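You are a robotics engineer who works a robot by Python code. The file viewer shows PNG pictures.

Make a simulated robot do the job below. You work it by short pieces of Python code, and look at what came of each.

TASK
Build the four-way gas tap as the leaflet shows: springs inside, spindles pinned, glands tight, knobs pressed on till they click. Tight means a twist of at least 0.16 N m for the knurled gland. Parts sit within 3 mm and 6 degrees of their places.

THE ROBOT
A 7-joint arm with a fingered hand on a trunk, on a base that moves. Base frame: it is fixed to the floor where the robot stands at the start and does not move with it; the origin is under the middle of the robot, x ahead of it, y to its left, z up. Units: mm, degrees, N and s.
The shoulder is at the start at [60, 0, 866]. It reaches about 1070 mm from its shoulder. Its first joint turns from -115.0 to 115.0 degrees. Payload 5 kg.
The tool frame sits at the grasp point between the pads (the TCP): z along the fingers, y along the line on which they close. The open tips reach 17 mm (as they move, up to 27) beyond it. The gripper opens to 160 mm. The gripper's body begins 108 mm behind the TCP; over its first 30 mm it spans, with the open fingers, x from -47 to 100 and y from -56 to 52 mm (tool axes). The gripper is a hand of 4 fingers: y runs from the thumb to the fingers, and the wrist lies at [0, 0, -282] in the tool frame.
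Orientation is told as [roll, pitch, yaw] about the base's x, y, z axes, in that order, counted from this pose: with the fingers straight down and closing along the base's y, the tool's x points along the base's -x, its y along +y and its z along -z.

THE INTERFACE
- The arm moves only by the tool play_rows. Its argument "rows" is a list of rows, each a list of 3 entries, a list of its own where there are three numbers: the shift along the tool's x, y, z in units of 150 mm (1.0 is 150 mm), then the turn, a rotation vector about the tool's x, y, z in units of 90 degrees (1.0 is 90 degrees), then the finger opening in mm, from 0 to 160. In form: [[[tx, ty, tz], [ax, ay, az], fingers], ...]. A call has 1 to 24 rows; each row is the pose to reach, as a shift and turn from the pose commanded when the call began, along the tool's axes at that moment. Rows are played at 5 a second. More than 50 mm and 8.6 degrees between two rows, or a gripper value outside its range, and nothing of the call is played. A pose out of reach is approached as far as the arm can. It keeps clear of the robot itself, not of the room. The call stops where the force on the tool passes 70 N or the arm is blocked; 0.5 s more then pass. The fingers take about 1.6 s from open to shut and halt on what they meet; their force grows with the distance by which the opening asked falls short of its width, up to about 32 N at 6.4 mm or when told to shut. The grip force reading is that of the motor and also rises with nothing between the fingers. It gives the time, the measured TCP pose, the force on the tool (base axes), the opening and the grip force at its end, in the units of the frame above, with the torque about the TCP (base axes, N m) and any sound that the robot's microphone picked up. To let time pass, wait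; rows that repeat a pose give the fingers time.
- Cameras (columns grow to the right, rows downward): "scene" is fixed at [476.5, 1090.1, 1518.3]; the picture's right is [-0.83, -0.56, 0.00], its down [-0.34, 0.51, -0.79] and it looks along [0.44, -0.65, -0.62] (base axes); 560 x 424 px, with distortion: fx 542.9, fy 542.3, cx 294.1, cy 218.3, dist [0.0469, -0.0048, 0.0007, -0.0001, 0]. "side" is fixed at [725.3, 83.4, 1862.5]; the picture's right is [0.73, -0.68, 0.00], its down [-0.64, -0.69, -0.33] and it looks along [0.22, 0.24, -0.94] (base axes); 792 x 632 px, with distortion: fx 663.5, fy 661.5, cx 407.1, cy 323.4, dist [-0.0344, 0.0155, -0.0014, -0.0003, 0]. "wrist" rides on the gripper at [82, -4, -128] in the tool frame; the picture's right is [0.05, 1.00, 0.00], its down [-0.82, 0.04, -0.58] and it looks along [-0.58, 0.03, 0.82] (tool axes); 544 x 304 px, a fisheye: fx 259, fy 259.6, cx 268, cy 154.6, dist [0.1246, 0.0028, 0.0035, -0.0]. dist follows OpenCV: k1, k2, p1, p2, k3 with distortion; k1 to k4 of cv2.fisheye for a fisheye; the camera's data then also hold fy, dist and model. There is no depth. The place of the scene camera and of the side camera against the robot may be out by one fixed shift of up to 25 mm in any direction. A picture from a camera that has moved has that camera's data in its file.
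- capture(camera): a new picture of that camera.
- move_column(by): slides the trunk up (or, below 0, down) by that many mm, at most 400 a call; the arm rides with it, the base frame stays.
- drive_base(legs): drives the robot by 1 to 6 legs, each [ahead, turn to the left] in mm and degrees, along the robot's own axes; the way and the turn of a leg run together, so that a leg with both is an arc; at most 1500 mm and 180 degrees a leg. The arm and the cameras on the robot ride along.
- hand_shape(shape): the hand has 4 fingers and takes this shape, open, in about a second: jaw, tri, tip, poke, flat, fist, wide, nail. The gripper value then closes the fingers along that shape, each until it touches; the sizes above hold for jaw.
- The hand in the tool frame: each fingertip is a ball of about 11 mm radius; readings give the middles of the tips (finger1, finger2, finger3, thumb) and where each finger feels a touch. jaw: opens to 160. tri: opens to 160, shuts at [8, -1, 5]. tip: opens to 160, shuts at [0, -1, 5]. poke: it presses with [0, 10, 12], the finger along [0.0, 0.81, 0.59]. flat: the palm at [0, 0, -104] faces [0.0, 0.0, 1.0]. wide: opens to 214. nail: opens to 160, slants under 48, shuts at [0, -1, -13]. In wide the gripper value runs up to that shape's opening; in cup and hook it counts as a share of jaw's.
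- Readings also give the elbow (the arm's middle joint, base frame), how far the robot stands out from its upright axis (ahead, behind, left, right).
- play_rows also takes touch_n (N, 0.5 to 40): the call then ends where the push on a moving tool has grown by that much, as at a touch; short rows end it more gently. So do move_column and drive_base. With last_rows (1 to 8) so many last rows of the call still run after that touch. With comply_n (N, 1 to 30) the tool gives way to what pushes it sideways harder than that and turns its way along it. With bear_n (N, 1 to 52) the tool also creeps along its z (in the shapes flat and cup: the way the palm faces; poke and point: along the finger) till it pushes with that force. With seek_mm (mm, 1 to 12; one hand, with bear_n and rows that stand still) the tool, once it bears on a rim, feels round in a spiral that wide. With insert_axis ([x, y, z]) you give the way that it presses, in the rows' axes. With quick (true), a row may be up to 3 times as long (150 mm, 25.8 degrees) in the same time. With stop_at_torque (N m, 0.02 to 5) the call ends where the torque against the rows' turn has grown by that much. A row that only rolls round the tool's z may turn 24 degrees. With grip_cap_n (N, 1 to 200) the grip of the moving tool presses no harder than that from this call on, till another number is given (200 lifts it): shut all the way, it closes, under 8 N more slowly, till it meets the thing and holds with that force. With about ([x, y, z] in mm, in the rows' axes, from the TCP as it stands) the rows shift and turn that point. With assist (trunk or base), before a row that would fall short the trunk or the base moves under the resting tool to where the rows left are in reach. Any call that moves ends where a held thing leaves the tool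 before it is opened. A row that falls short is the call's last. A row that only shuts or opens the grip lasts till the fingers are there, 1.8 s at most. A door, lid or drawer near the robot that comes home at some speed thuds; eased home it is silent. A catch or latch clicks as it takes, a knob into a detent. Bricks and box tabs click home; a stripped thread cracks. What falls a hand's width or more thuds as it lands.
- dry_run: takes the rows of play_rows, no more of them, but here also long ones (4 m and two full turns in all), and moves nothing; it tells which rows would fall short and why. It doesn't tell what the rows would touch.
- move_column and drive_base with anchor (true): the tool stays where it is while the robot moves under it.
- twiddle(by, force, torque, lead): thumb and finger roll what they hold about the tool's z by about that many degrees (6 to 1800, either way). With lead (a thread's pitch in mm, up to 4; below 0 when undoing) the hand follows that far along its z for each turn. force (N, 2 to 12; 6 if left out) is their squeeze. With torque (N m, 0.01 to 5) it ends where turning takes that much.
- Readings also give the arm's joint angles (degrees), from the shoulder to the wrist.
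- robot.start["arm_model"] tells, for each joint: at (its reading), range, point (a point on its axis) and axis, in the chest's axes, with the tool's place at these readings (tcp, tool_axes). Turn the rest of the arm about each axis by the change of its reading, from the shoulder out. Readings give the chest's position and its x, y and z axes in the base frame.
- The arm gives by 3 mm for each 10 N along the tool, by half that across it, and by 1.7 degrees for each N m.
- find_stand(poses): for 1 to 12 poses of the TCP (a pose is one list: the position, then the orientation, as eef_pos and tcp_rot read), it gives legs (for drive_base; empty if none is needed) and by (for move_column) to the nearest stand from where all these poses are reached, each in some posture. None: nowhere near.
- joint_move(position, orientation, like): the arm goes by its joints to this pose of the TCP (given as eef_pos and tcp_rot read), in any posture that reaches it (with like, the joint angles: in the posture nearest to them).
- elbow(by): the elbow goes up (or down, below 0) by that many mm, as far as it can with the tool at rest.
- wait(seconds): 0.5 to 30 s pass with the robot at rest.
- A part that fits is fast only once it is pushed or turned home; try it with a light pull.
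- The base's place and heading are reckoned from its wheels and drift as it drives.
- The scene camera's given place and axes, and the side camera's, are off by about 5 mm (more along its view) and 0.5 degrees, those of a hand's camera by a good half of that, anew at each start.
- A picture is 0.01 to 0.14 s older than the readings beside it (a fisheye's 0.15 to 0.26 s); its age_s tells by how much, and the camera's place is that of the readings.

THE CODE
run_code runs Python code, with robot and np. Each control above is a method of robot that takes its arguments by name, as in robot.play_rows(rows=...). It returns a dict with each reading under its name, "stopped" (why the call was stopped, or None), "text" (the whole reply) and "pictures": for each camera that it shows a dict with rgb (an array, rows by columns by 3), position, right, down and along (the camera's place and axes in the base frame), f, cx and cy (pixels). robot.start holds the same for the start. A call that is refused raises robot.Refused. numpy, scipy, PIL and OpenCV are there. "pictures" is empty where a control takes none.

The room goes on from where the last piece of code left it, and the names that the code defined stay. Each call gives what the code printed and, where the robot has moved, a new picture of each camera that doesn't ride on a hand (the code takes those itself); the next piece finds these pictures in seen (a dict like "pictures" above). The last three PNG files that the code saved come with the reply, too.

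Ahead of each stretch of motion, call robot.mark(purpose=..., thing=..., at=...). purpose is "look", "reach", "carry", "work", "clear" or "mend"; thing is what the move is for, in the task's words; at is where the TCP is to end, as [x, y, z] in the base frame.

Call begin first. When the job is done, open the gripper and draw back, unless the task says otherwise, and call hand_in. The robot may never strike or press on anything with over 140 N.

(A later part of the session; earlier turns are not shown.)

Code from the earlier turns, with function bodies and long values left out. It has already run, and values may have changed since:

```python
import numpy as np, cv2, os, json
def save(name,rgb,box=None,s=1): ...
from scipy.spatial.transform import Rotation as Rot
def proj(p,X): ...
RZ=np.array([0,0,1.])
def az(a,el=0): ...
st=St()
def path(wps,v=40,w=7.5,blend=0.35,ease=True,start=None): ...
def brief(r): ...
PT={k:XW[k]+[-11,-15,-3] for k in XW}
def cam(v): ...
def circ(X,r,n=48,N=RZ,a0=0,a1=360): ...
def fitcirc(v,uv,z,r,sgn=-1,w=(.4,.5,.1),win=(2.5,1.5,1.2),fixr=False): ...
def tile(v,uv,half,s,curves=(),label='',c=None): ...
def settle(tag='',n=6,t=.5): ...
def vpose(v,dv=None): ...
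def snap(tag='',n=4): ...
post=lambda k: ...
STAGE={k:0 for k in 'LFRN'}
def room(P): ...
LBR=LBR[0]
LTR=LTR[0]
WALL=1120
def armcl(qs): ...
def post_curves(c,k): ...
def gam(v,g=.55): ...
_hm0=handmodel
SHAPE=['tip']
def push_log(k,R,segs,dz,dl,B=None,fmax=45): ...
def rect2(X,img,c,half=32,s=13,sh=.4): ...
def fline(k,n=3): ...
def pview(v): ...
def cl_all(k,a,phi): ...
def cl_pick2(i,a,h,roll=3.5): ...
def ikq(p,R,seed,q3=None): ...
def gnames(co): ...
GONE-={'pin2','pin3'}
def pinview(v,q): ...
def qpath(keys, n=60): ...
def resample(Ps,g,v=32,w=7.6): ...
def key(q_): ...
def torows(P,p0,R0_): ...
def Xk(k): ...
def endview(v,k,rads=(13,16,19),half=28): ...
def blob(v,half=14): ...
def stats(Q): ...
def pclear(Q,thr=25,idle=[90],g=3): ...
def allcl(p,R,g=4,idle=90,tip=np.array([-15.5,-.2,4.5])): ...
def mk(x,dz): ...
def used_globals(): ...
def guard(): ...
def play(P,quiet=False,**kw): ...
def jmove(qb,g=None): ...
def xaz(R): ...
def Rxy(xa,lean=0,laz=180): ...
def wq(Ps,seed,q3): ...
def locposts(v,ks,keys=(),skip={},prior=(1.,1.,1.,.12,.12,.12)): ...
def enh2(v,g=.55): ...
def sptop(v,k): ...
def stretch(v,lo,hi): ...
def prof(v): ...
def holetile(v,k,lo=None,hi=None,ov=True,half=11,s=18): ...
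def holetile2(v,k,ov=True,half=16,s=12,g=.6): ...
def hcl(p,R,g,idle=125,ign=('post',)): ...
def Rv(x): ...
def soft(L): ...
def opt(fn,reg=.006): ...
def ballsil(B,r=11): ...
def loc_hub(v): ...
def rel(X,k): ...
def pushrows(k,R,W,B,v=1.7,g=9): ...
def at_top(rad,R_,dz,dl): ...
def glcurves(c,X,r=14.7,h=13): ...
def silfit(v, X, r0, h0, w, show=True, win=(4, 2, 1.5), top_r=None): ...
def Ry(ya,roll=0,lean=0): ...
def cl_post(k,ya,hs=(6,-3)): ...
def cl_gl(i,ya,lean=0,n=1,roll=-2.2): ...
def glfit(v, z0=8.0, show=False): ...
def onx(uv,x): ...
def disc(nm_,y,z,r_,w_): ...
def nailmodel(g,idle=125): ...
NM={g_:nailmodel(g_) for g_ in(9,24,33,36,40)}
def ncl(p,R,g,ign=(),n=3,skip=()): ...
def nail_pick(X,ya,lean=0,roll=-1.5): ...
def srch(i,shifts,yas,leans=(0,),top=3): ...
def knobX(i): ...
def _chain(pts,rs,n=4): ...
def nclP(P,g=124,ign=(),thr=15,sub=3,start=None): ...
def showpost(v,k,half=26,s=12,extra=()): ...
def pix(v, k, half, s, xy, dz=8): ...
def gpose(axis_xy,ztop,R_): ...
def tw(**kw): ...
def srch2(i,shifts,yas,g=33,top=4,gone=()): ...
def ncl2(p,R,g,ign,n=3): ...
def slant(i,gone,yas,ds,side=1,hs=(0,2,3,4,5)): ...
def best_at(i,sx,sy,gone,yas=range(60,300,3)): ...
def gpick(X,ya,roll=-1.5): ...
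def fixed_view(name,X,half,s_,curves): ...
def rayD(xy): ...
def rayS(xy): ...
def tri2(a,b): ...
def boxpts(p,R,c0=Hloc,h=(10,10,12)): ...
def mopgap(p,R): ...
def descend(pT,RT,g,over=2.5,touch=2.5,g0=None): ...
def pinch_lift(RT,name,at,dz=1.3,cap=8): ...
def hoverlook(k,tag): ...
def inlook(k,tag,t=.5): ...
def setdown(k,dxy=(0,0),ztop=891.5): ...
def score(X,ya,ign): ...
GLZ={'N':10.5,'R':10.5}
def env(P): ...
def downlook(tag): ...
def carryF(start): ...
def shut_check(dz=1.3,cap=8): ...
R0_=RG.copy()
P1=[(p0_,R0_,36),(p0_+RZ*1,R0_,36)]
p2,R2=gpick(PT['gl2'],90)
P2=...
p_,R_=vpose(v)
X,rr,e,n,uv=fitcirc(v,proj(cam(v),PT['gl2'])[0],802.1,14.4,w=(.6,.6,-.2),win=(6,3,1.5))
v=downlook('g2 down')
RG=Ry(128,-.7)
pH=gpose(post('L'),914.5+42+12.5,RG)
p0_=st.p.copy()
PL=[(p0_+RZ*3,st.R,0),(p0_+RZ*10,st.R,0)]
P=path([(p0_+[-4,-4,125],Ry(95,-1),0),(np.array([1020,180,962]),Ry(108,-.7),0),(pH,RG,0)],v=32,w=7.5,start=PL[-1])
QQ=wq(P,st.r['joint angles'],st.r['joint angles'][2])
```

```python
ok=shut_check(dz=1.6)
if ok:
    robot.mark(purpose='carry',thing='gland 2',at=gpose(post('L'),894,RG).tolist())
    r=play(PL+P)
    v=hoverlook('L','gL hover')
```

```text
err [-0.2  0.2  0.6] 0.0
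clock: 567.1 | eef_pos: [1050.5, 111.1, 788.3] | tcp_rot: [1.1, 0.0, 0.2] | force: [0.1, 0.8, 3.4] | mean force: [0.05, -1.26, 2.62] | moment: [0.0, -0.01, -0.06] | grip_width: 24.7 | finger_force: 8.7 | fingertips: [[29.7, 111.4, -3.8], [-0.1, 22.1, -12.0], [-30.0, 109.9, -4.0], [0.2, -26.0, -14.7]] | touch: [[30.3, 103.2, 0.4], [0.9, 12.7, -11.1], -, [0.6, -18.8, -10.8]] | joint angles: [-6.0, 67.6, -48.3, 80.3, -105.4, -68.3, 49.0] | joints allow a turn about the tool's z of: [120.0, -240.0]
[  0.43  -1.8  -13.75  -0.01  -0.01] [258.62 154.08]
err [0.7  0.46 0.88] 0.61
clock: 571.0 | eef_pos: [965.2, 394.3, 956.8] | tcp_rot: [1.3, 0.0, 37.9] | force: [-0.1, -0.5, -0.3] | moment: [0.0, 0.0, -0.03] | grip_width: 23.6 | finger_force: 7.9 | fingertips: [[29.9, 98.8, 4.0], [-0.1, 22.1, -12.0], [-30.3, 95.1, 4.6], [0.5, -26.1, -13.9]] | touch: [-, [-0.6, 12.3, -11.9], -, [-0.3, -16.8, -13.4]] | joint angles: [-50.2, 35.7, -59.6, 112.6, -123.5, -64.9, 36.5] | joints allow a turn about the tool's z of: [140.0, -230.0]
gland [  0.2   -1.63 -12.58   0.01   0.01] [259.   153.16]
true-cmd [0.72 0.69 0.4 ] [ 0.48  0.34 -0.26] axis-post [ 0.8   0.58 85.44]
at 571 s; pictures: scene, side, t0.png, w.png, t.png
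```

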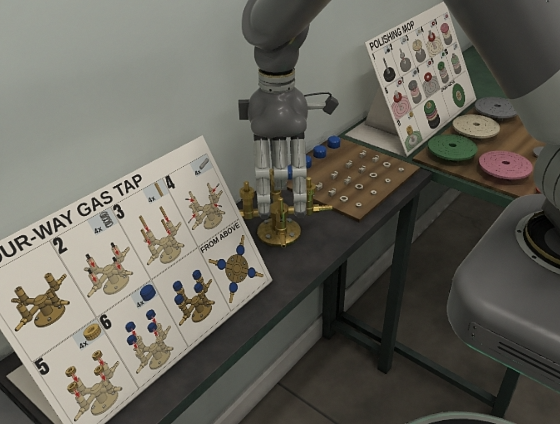

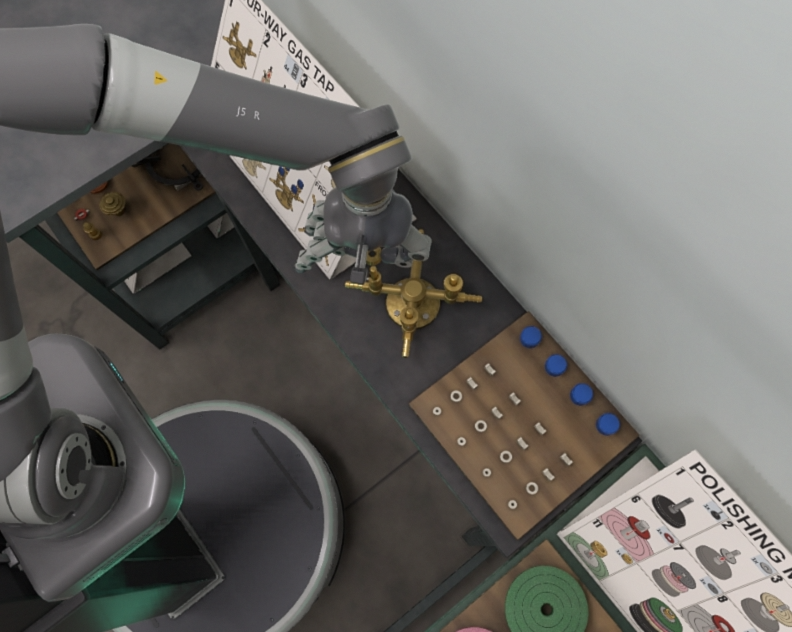

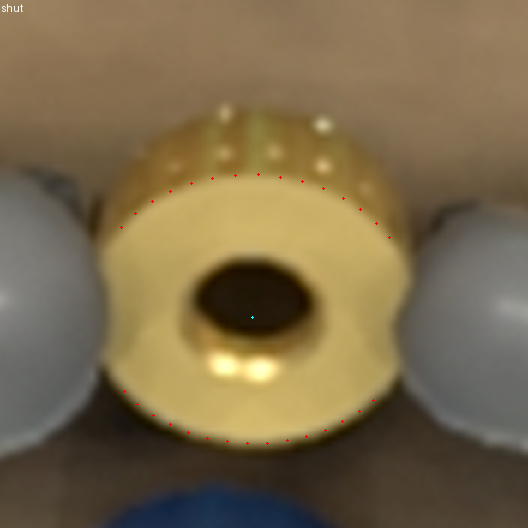

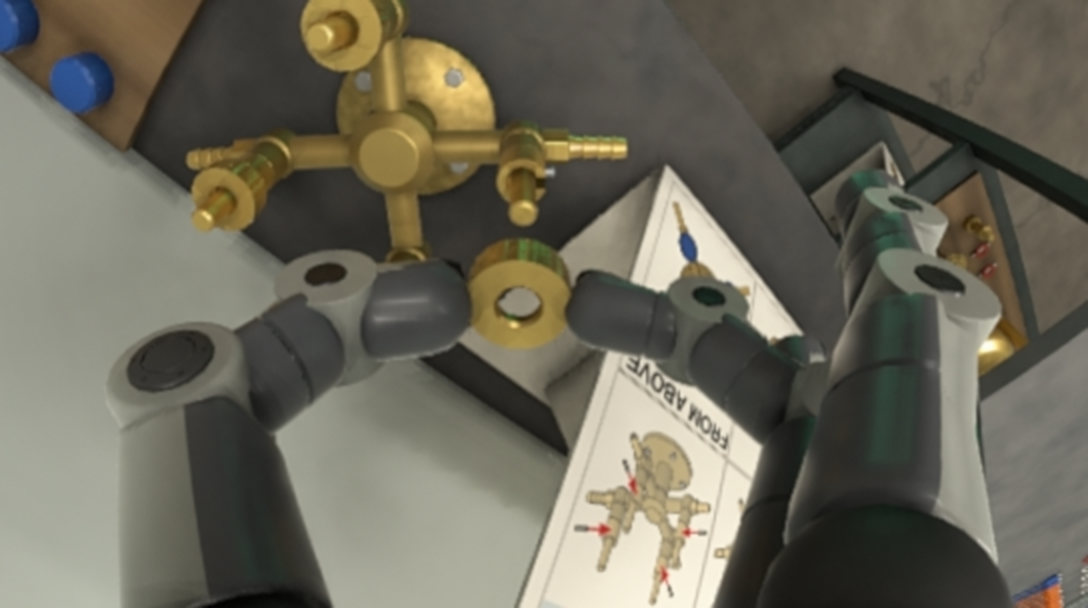

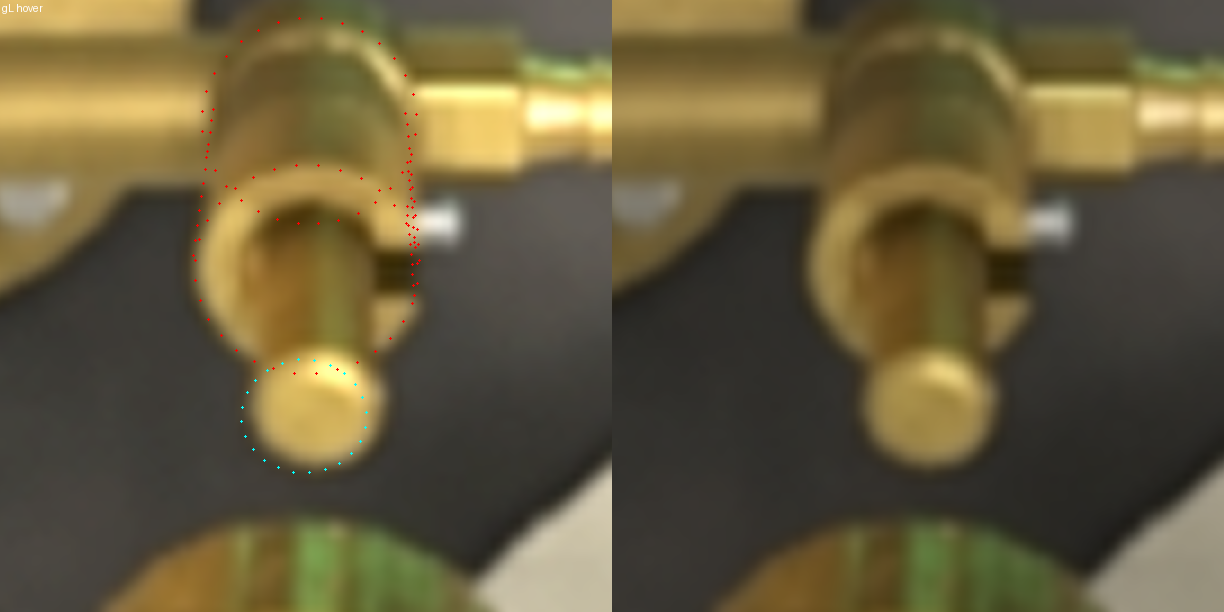

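```python
GT=np.array([0.3,-1.6,-12.8])
st.p=st.p+[.6,.9,.3]; st.R=Rot.from_rotvec(np.radians([.35,.25,0])).as_matrix()@st.R
off=az(128)*.9+az(218)*.4
P=path([(gpose(post('L')+off,914.5+8,RG),RG,0)],v=14); nclP(P,g=124,ign=('postL',))
r=play(P)
v=inlook('L','gL in')
```

```text
ncl: []
err [ 1.11 -0.12 -0.32] 0.36
clock: 573.1 | eef_pos: [964.8, 394.1, 909.4] | tcp_rot: [0.5, 0.0, 37.7] | force: [-0.8, 0.5, 0.1] | moment: [-0.03, 0.02, 0.01] | grip_width: 23.6 | finger_force: 7.9 | fingertips: [[29.9, 98.8, 4.0], [-0.1, 22.1, -12.0], [-30.3, 95.1, 4.6], [0.5, -26.1, -13.9]] | touch: [-, [0.0, 12.5, -12.4], -, [0.0, -15.6, -12.8]] | joint angles: [-47.7, 39.7, -55.8, 114.6, -120.2, -58.6, 30.8] | joints allow a turn about the tool's z of: [140.0, -230.0]
true-cmd [ 1.45 -0.56 -0.26] [-0.09 -0.14 -0.24] axis-post [ 0.55 -0.08 38.3 ]
at 574 s; pictures: scene, side, t.png
```

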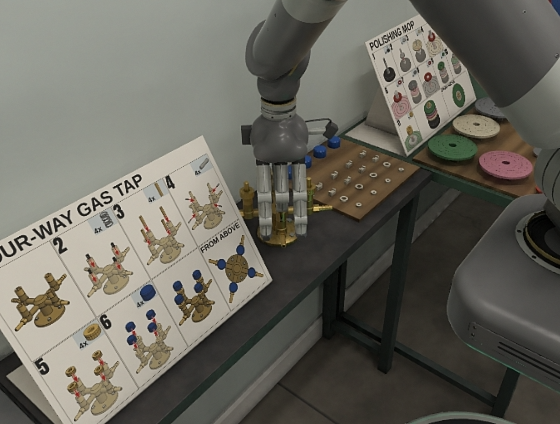

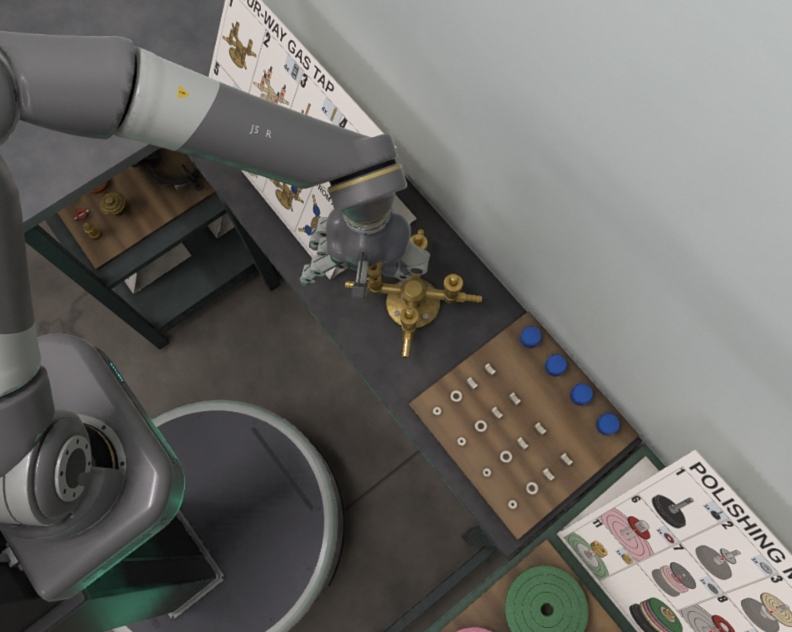

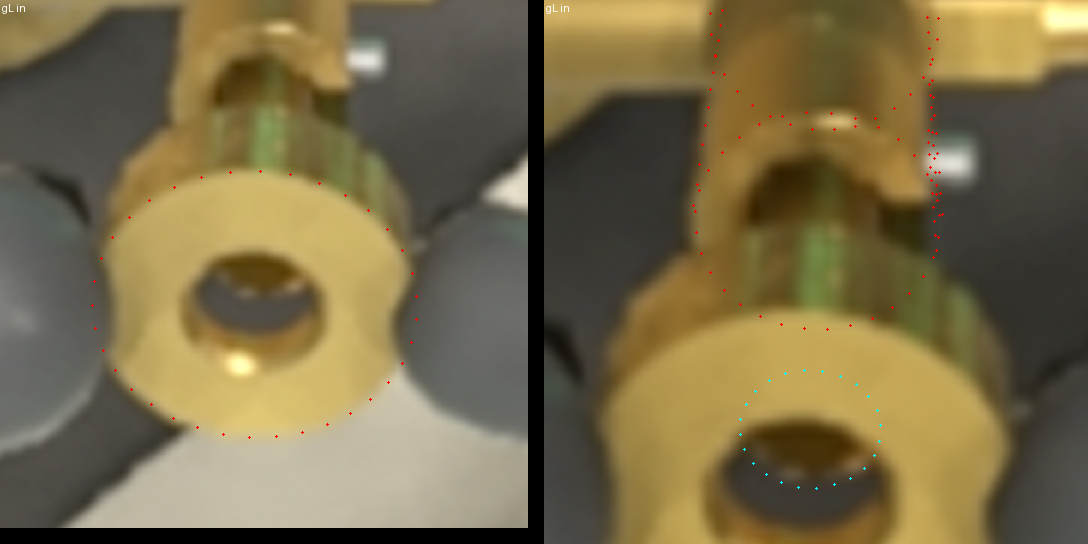

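```python
r=setdown('L',(-.7,.45))
v=inlook('L','gL on',t=0); save('w.png',v['rgb'],s=2)
```

```text
[resync] [ 1.41 -0.67  3.38]
clock: 576.4 | eef_pos: [964.4, 394.0, 882.1] | tcp_rot: [0.5, 0.0, 37.8] | force: [0.0, -0.1, -1.1] | moment: [-0.01, 0.02, 0.0] | grip_width: 23.6 | finger_force: 7.7 | fingertips: [[29.9, 98.8, 4.0], [-0.1, 22.1, -12.0], [-30.3, 95.1, 4.6], [0.5, -26.1, -13.9]] | touch: [-, [0.1, 12.9, -11.8], -, [0.0, -15.7, -11.5]] | joint angles: [-45.7, 42.3, -53.1, 114.9, -117.8, -55.7, 27.6] | joints allow a turn about the tool's z of: [150.0, -230.0] | stopped in row 11: the force on the tool changed by as much as was asked; the commanded pose now lies on the row's line, as far along as the tool got
true-cmd [ 0.17 -0.02  0.1 ] [ 0.08 -0.08 -0.04] axis-post [-0.04  0.23 11.04]
at 576 s; pictures: scene, side, t.png, w.png
```

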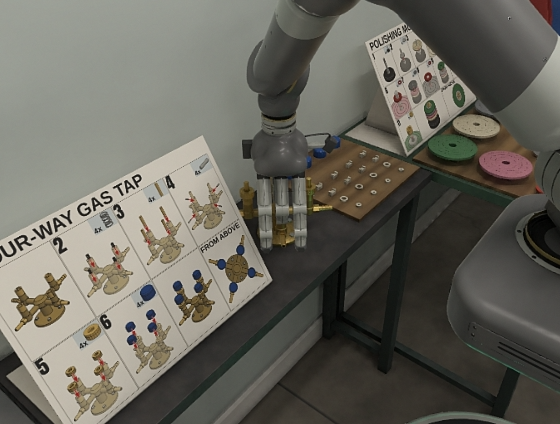

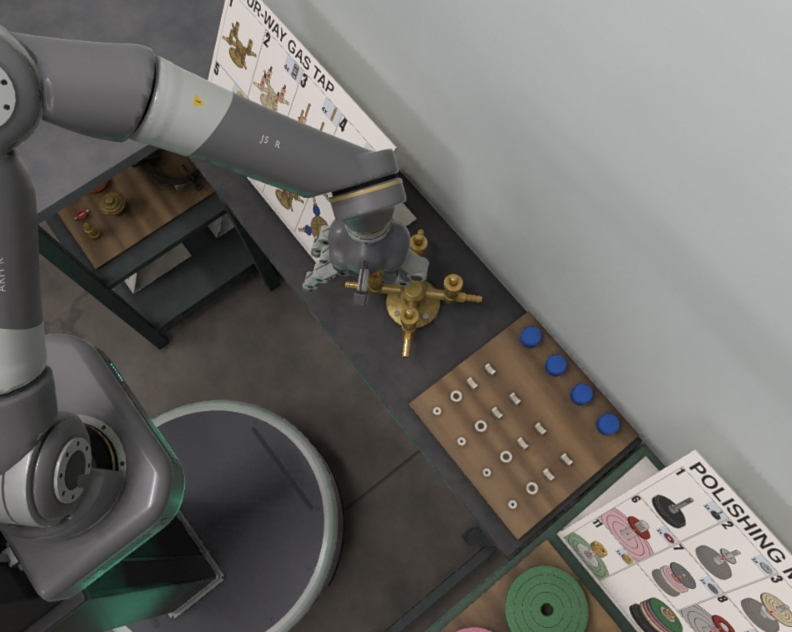

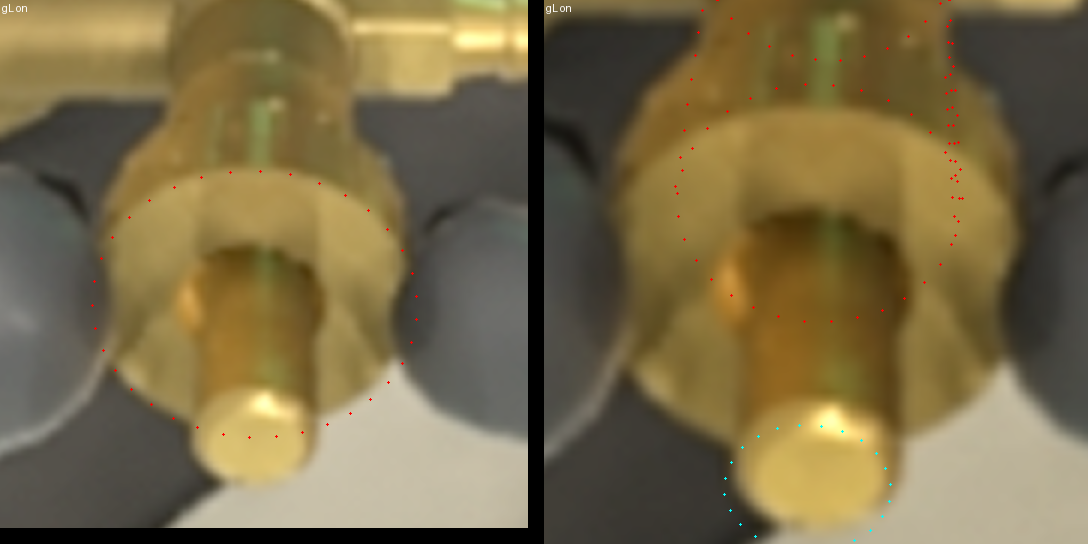

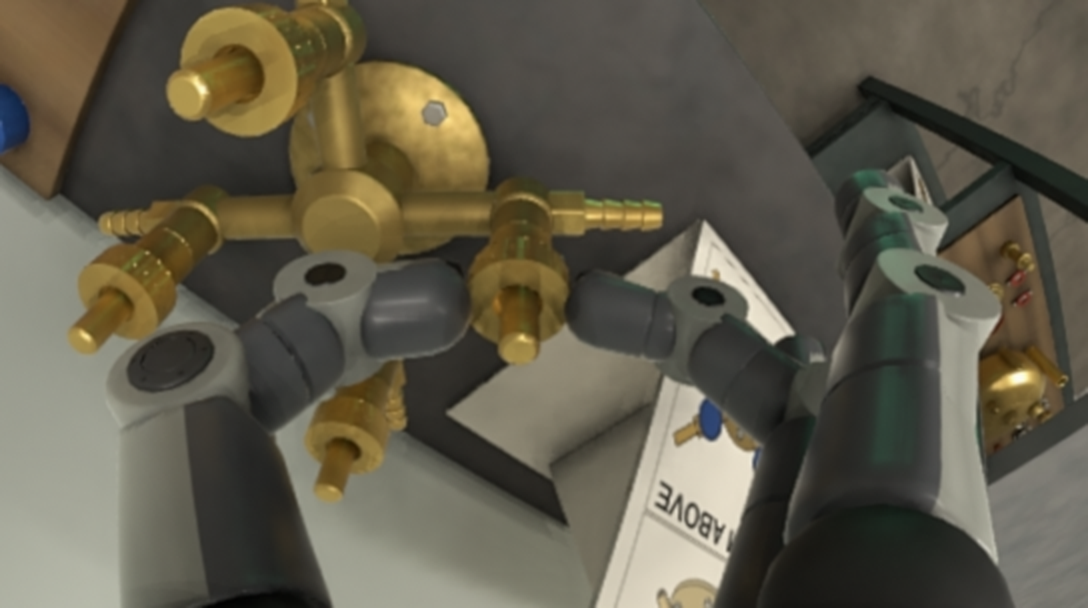

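```python
STAGE['L']=2; GLZ['L']=11
print(room(LBR),room(LTR),[room(post(k)) for k in 'LFRN'],WALL)
print(robot.start['text'])
```

```text
[[887.95 550.57 784.93]] [[1037.84  549.48 1046.3 ]] [array([[929.62, 470.79, 883.94]]), array([[1017.39,  470.58,  883.94]]), array([[1017.13,  382.8 ,  883.92]]), array([[929.41, 383.05, 883.97]])] 1120
clock: 0.0
eef_pos: [605.6, 124.5, 1081.2]
tcp_rot: [0.0, 0.0, -0.1]
force: [-1.1, -0.1, 1.0]
moment: [0.0, 0.01, -0.03]
grip_width: 159.8
finger_force: 0.1
shape: jaw
fingertips: [[29.8, 89.8, 7.1], [-0.2, 90.5, 7.2], [-29.5, 90.4, 6.9], [-0.5, -93.0, 4.6]]
joint angles: [-7.7, 25.2, 9.9, 46.3, -58.1, 139.5, -128.4]
elbow: [258.3, 35.4, 1200.2]
trunk travel left (down, up): [-475.0, 515.0]
robot x, y, heading: [2.3, -3.5, 0.0]
stands out: [671.0, 302.0, 345.0, 345.0]
chest position: [0.3, 1.5, 865.7]
chest axes: [[1.0, 0.0, -0.0001], [0.0, 1.0, -0.0001], [0.0001, 0.0001, 1.0]]
at 576 s; pictures: none, as the robot has not moved
```

```python
def jawmodel(g,go=None):
    nm,C,r=_hm0(g,[90]); nm=np.array(nm); keep=(nm!='idle')
    N_=list(nm[keep]); CC=[C[keep]]; rr=[r[keep]]
    for gg in ([g] if go is None else [g,go]):
        n1,C1,r1=_hm0(gg,[90]); n1=np.array(n1); f=(n1=='tipF')|(n1=='fing')
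        for x in(-30,30): N_+=['side']*int(f.sum()); CC.append(C1[f]+[x,0,0]); rr.append(r1[f])
    N_+=['cam']; CC.append(np.array([[91,-5.8,-141.5]])); rr.append([15.])
    return np.array(N_),np.concatenate(CC),np.concatenate(rr)
NM['j']=jawmodel(38,10)
def scan(k,z,key='j',step=10):
    o=[]
    for ya in range(-40,341,step):
        R_=Ry(ya); c_=ncl(np.r_[post(k)[:2],z]-R_@np.array([0,-1,0]),R_,key,ign=('post'+k,),n=1)[0]; o.append(f'{ya}:{c_[0]:.0f}'+(c_[1] if c_[0]<10 else ''))
    print(k,z,' '.join(o))
for k in 'LNRF':
    scan(k,886)
```

```text
L 886 -40:6side-postF -30:8side-postF -20:13 -10:15 0:15 10:13 20:8side-postF 30:6side-postF 40:9side-postF 50:14 60:18 70:16 80:11 90:11 100:13 110:15 120:19 130:20 140:21 150:22 160:16 170:12 180:12 190:16 200:22 210:15 220:9side-postN 230:6side-postN 240:8side-postN 250:13 260:15 270:15 280:13 290:8side-postN 300:6side-postN 310:9side-postF 320:6side-postF 330:8side-postF 340:13
N 886 -40:6side-postR -30:8side-postR -20:13 -10:15 0:15 10:13 20:8side-postR 30:6side-postR 40:9side-postL 50:6side-postL 60:8side-postL 70:13 80:15 90:15 100:13 110:8side-postL 120:6side-postL 130:9side-postL 140:14 150:22 160:16 170:12 180:12 190:16 200:22 210:21 220:20 230:21 240:22 250:16 260:12 270:12 280:16 290:22 300:15 310:9side-postR 320:6side-postR 330:8side-postR 340:13
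R 886 -40:21 -30:22 -20:16 -10:12 0:12 10:16 20:22 30:15 40:9side-postF 50:6side-postF 60:8side-postF 70:13 80:15 90:15 100:13 110:8side-postF 120:6side-postF 130:9side-postF 140:6side-postN 150:8side-postN 160:13 170:15 180:15 190:13 200:8side-postN 210:6side-postN 220:9side-postN 230:11 240:4cam-wall 250:-1cam-wall 260:-3cam-wall 270:-2cam-wall 280:1cam-wall 290:7cam-wall 300:15 310:20 320:21 330:22 340:16
F 886 -40:14 -30:2cam-leaflet -20:-11cam-leaflet -10:-19cam-leaflet 0:-6cam-leaflet 10:7cam-leaflet 20:19 30:17 40:13 50:13 60:11 70:9side-leaflet 80:7side-leaflet 90:10side-leaflet 100:16 110:14 120:13 130:8side-leaflet 140:6side-postL 150:8side-postL 160:13 170:13 180:12 190:13 200:8side-postL 210:6side-postL 220:9side-postL 230:6side-postR 240:3cam-wall 250:-2cam-wall 260:-4cam-wall 270:-3cam-wall 280:1cam-wall 290:7cam-wall 300:6side-postR 310:9side-postR 320:14 330:2cam-leaflet 340:-11cam-leaflet
at 576 s; pictures: none, as the robot has not moved
```

```python
robot.mark(purpose='clear',thing='gland 2',at=[965,393,945])
p0_=st.p.copy(); RJ=Ry(140)
P=[(p0_,st.R,36)]*2+path([(p0_+RZ*40,st.R,40),(np.r_[post('L')[:2],946],RJ,40)],v=30,start=(p0_,st.R,36))
nclP(P,g=33,ign=('postL',))
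r=play(P,grip_cap_n=200)
r=robot.hand_shape(shape='jaw'); st.r=r; SHAPE[0]='jaw'; st.g=160; brief(r)
v=snap('jaw open',4); save('w.png',v['rgb'],s=2)
```

```text
ncl: []
err [-0.81 -0.19  0.4 ] 0.24
clock: 579.0 | eef_pos: [964.6, 392.0, 946.4] | tcp_rot: [-0.1, -0.1, 50.2] | force: [-0.2, -0.7, 0.2] | moment: [-0.01, -0.02, 0.02] | grip_width: 38.2 | finger_force: 0.2 | fingertips: [[30.0, 124.4, -15.4], [0.0, 30.9, -12.1], [-30.0, 124.1, -13.8], [-0.5, -31.5, -14.2]] | joint angles: [-49.5, 35.3, -57.7, 113.8, -125.3, -61.0, 23.3] | joints allow a turn about the tool's z of: [150.0, -220.0]
clock: 579.9 | eef_pos: [964.0, 392.2, 945.8] | tcp_rot: [-0.1, 0.0, 50.1] | force: [0.9, -0.7, 0.0] | moment: [0.03, -0.03, -0.02] | grip_width: 159.3 | finger_force: 0.1 | fingertips: [[29.8, 91.9, 5.9], [-0.1, 88.0, 7.5], [-30.0, 90.8, 5.8], [0.8, -87.8, 6.0]] | joint angles: [-49.5, 35.4, -57.7, 113.8, -125.3, -61.0, 23.4]
at 580 s; pictures: scene, side, w.png
```

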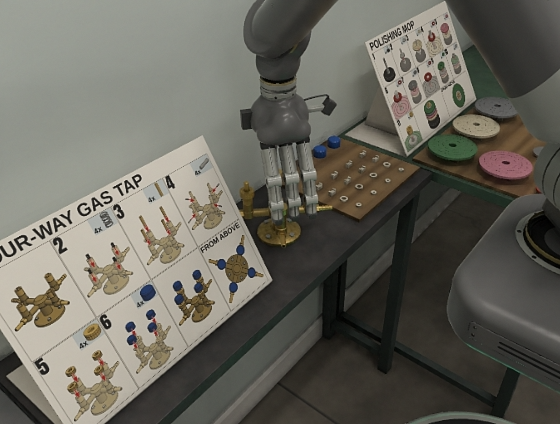

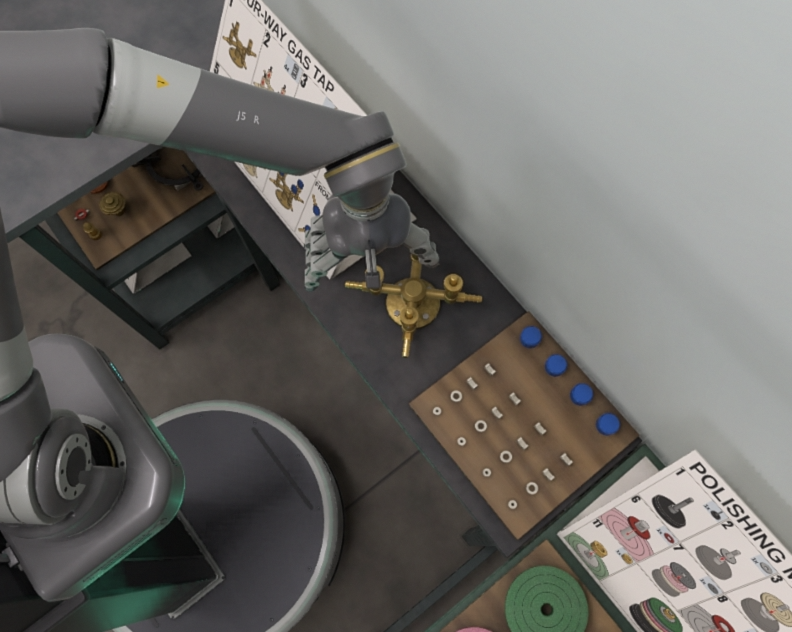

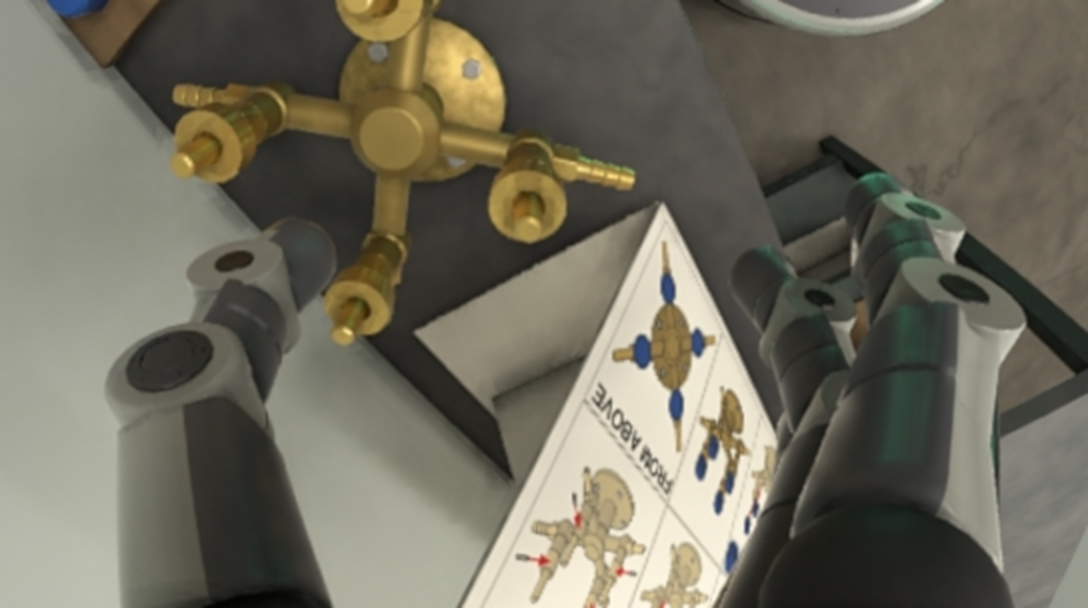

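```python
JC=np.array([0,-1.1,5.0])
def jpose(axis,zmid,ya): R_=Ry(ya); return np.r_[axis[:2],zmid]-R_@JC,R_
robot.mark(purpose='reach',thing='gland on post L',at=[965,393,894])
st.p=st.p+[-.6,0,0]
pj,RJ=jpose(post('L'),888.6,140); p0_=st.p.copy()
P=[(np.r_[p0_[:2]+(pj-p0_)[:2]*min(1,(i+1)/3),z],RJ,g) for i,(z,g) in enumerate([(944,135),(940,110),(934,85),(926,62),(916,45),(906,38),(899,38),(895,38),(pj[2],38)])]
r=play(P)
v=snap('jaw L',6); save('w.png',v['rgb'],s=2)
def glmeas(v,k,h0=10.5,show=True):
    # height and place of a gland on its post, from the outline of its top face
    c=cam(v); x=np.array([0,0,h0]); t=np.linspace(0,2*np.pi,60,endpoint=False)
    return tile(gam(v,.9),proj(c,post(k)+[0,0,h0])[0],44,6,[circ(post(k)+[0,0,h0],14.42,40),post_curves(c,k)[:32]],v['tag'])
glmeas(v,'L').save('t.png'); p_,R_=vpose(v); print('true-cmd',p_-st.p,np.degrees(Rot.from_matrix(R_@st.R.T).as_rotvec()))
```

```text
err [ 0.33 -0.6   0.6 ] 0.14
clock: 582.2 | eef_pos: [964.9, 392.3, 894.2] | tcp_rot: [-0.1, 0.0, 50.1] | force: [0.9, -0.8, 0.6] | moment: [-0.03, -0.03, 0.0] | grip_width: 39.7 | finger_force: 4.8 | fingertips: [[30.5, 28.7, 6.0], [-0.4, 28.3, 6.2], [-30.1, 29.7, 7.1], [-0.4, -34.1, 4.1]] | joint angles: [-45.7, 40.2, -52.7, 115.0, -121.0, -55.2, 17.4] | joints allow a turn about the tool's z of: [160.0, -210.0]
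true-cmd [ 0.95 -0.02  0.85] [ 0.01 -0.11  0.11]
at 582 s; pictures: scene, side, w.png, t.png
```

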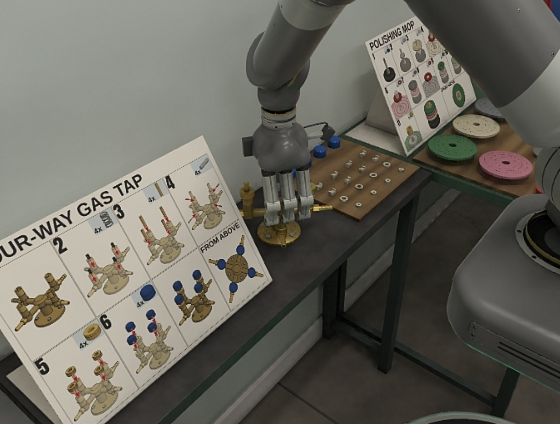

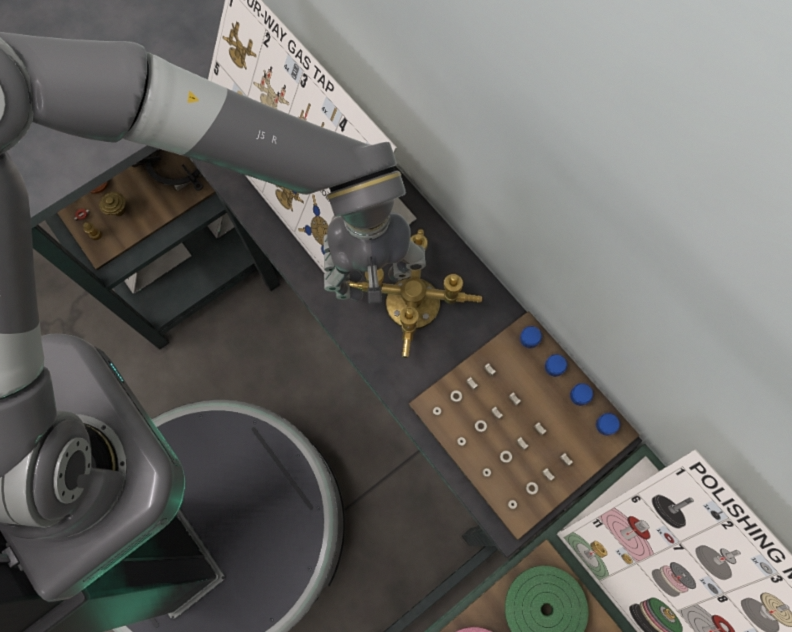

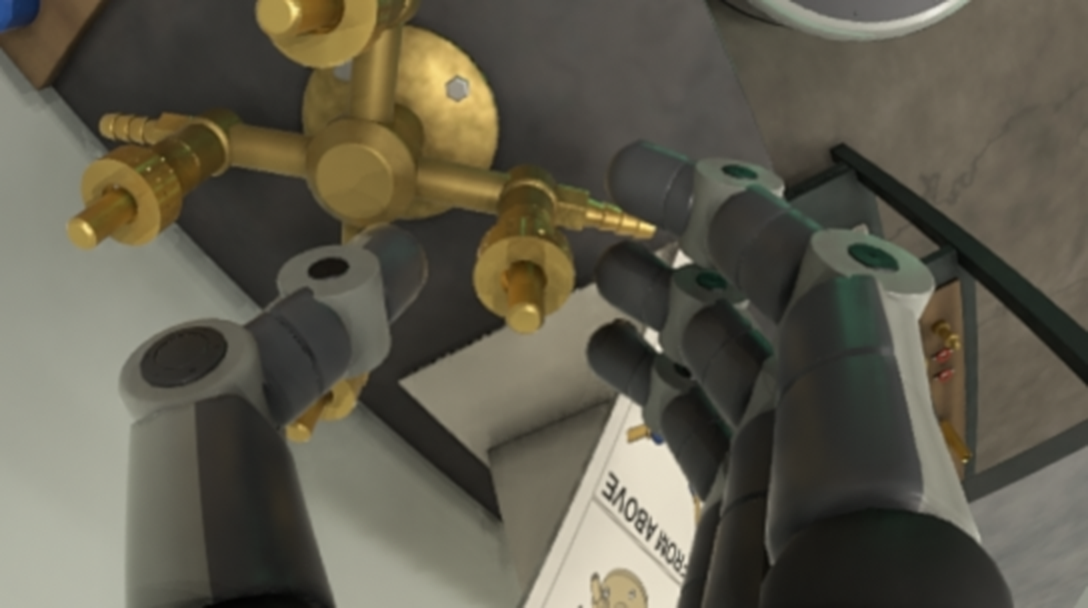

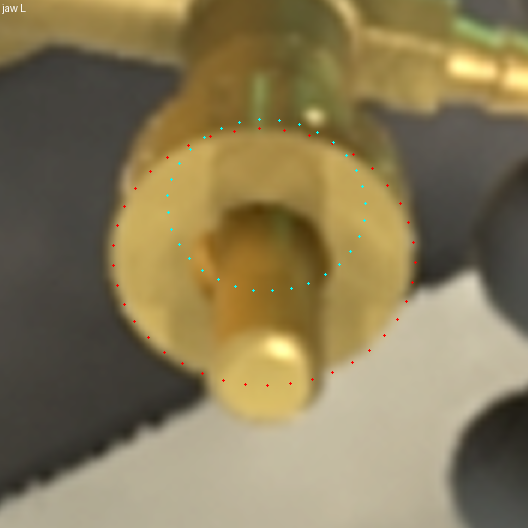

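```python
robot.mark(purpose='work',thing='gland on post L',at=[965,393,888])
st.p=st.p+[.5,-.1,.6]
AX=post('L').copy()
pj,RJ=jpose(AX,888.6,140)
r=play([(pj,RJ,0),(pj,RJ,0),(pj,RJ,0)],grip_cap_n=7)
v=snap('jaw L shut',6); save('w.png',v['rgb'],s=2); glmeas(v,'L').save('t.png')
```

```text
err [ 0.63  0.4  -0.7 ] 0.14
clock: 583.9 | eef_pos: [965.2, 393.3, 892.9] | tcp_rot: [-0.1, 0.0, 50.1] | force: [-0.1, -0.1, -0.3] | mean force: [0.19, -0.31, -0.08] | moment: [-0.01, 0.01, 0.01] | grip_width: 18.5 | finger_force: 0.1 | fingertips: [[30.1, 9.7, 6.0], [0.2, 23.7, 5.9], [-29.7, 7.8, 8.0], [0.6, -27.9, 4.1]] | joint angles: [-45.8, 40.2, -52.7, 115.0, -121.0, -55.1, 17.3] | joints allow a turn about the tool's z of: [160.0, -210.0]
at 584 s; pictures: scene, side, w.png, t.png
```

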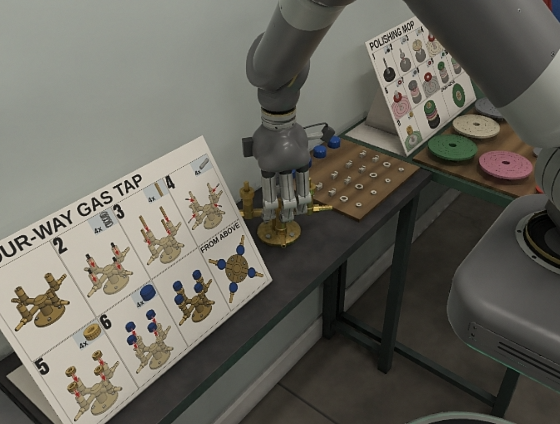

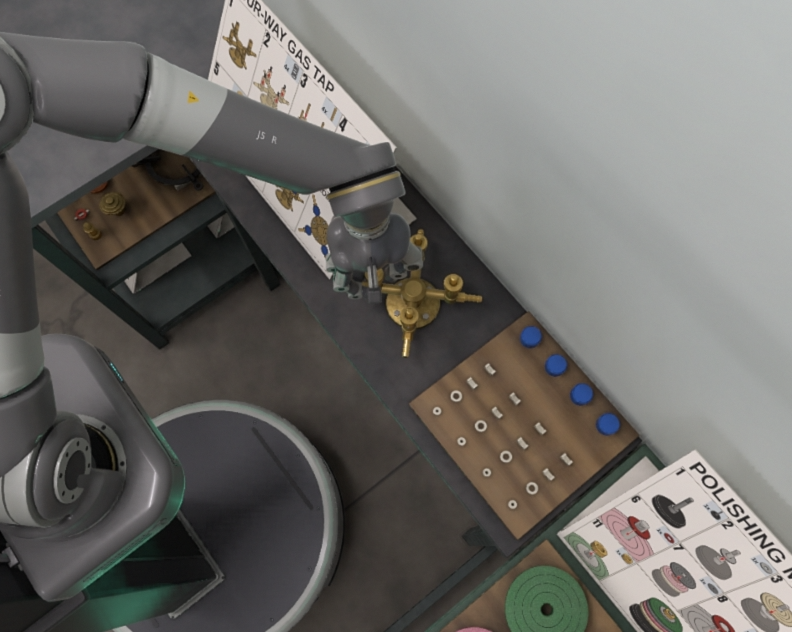

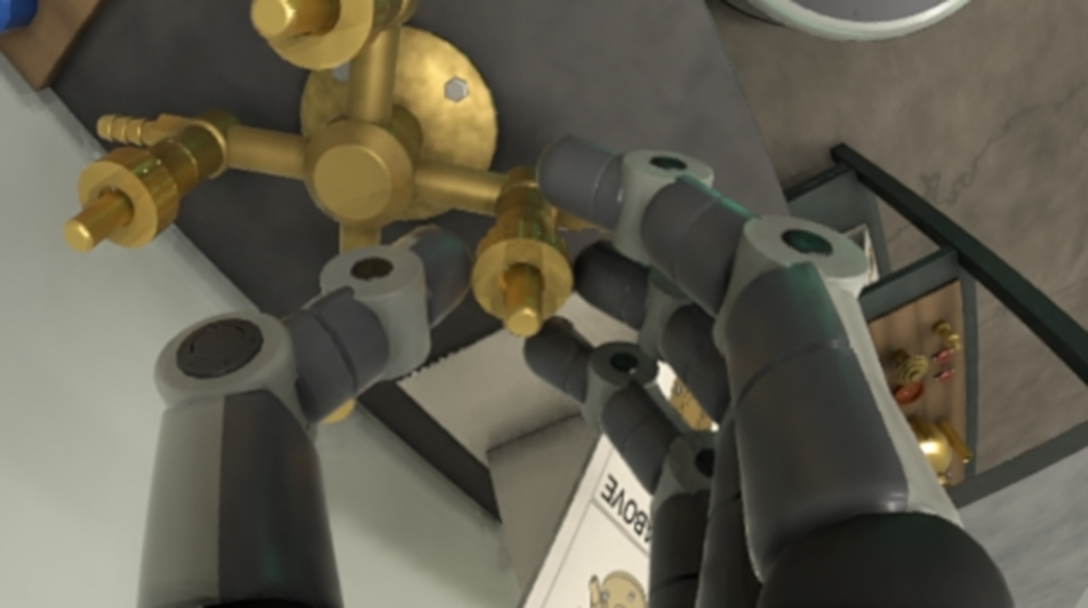

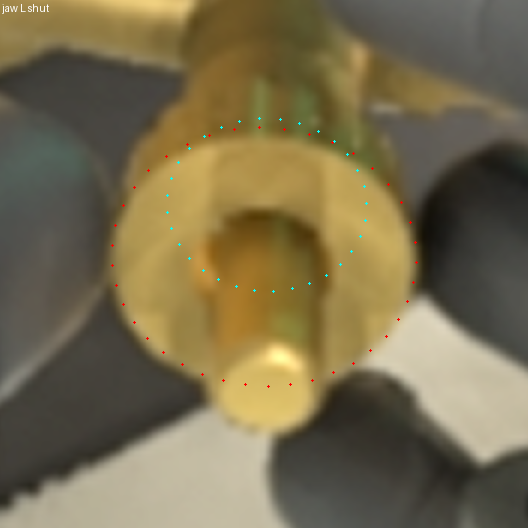

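```python
r=play([(pj,RJ,0),(pj,RJ,0)],grip_cap_n=8)
v=snap('jaw L shut',6); save('w.png',v['rgb'],s=2); glmeas(v,'L').save('t.png')
```

```text
err [ 0.23 -1.   -1.6 ] 0.14
clock: 584.8 | eef_pos: [964.8, 391.9, 892.0] | tcp_rot: [-0.1, 0.0, 50.1] | force: [2.2, -1.9, -0.2] | mean force: [0.85, -0.53, -0.29] | moment: [0.01, 0.02, 0.03] | grip_width: 16.1 | finger_force: 7.9 | fingertips: [[29.7, 5.4, 4.2], [-0.1, 23.0, 5.4], [-29.9, 3.3, 4.9], [0.2, -25.2, 3.9]] | touch: [-, [-1.5, 14.6, 6.6], -, [0.7, -14.6, 4.2]] | joint angles: [-45.7, 40.3, -52.6, 115.0, -120.9, -55.1, 17.3] | joints allow a turn about the tool's z of: [160.0, -210.0]
at 585 s; pictures: scene, side, w.png, t.png
```

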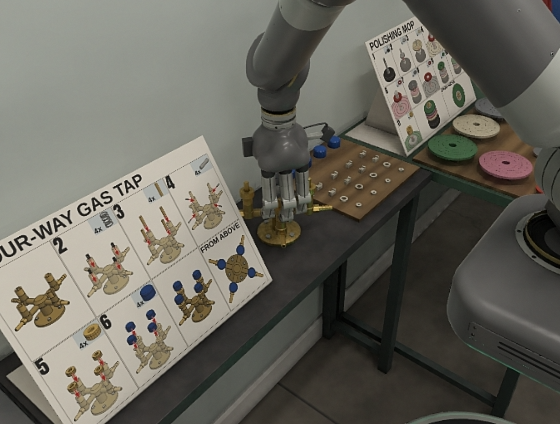

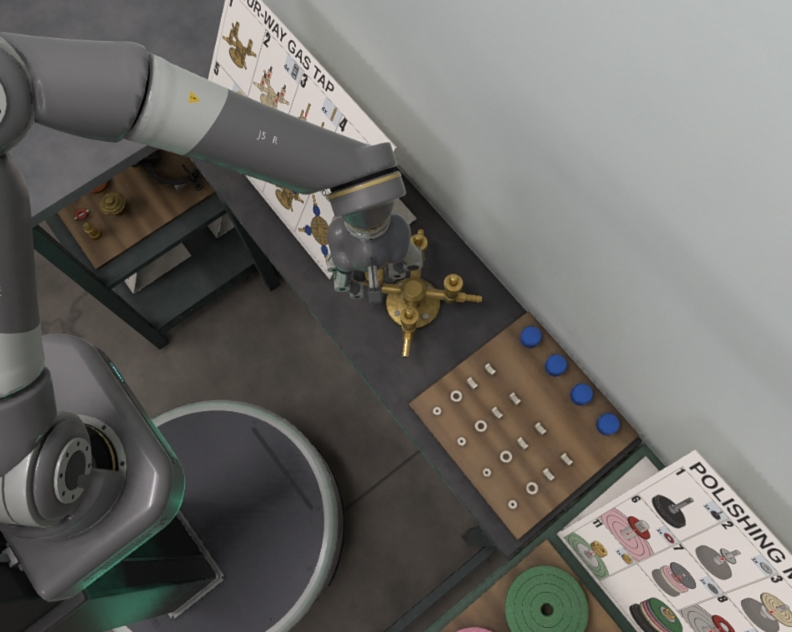

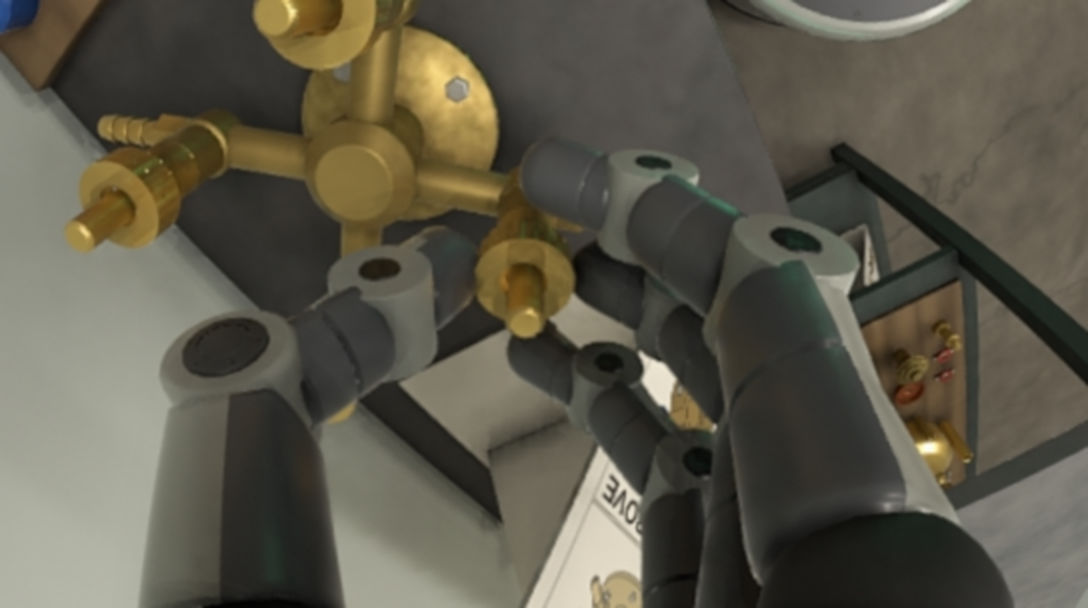

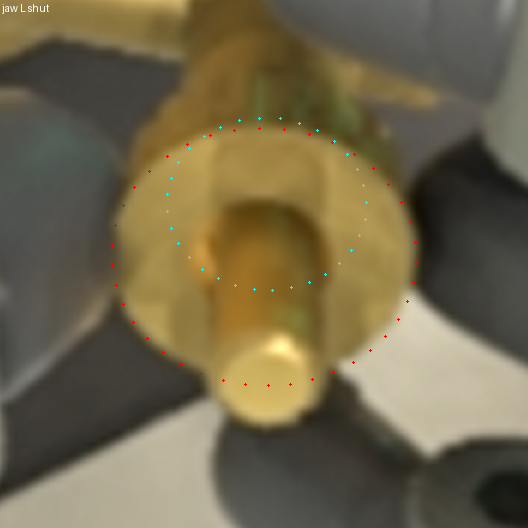

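```python
def cur_ya(): y=st.R[:,1]; return np.degrees(np.arctan2(y[1],y[0]))
def turnrows(AX,z0,z1,ya0,ya1,g,step=12,ease=True):
    n=max(1,int(np.ceil(abs(ya1-ya0)/step))); 
    sp=np.ones(n+(1 if ease and n>=3 else 0))
    if ease and n>=3: sp[0]=.5; sp[-1]=.5
    ts=np.cumsum(sp)/sp.sum()
    return [(*jpose(AX,z0+(z1-z0)*t,ya0+(ya1-ya0)*t),g) for t in ts]
P=turnrows(AX,888.4,887.6,140,-10,0,step=12)
try:
    r=play(P,stop_at_torque=0.1)
except robot.Refused as e: print('refused',e)
v=snap('L t1',6); save('w.png',v['rgb'],s=2); glmeas(v,'L').save('t.png')
```

```text
err [-1.59  0.   -1.  ] 0.37
clock: 588.0 | eef_pos: [964.9, 392.0, 891.6] | tcp_rot: [0.3, -0.2, -100.1] | force: [-2.3, -2.5, 0.4] | moment: [0.01, -0.01, 0.03] | grip_width: 15.9 | finger_force: 8.2 | fingertips: [[29.7, 5.4, 4.2], [-0.1, 23.0, 5.4], [-29.9, 3.3, 4.9], [0.2, -25.2, 3.9]] | touch: [-, [0.2, 13.6, 6.1], -, [0.3, -14.0, 4.1]] | joint angles: [-54.5, 51.1, -66.5, 115.0, -103.3, -66.4, 161.4] | joints allow a turn about the tool's z of: [10.0, -360.0]
at 588 s; pictures: scene, side, w.png, t.png
```

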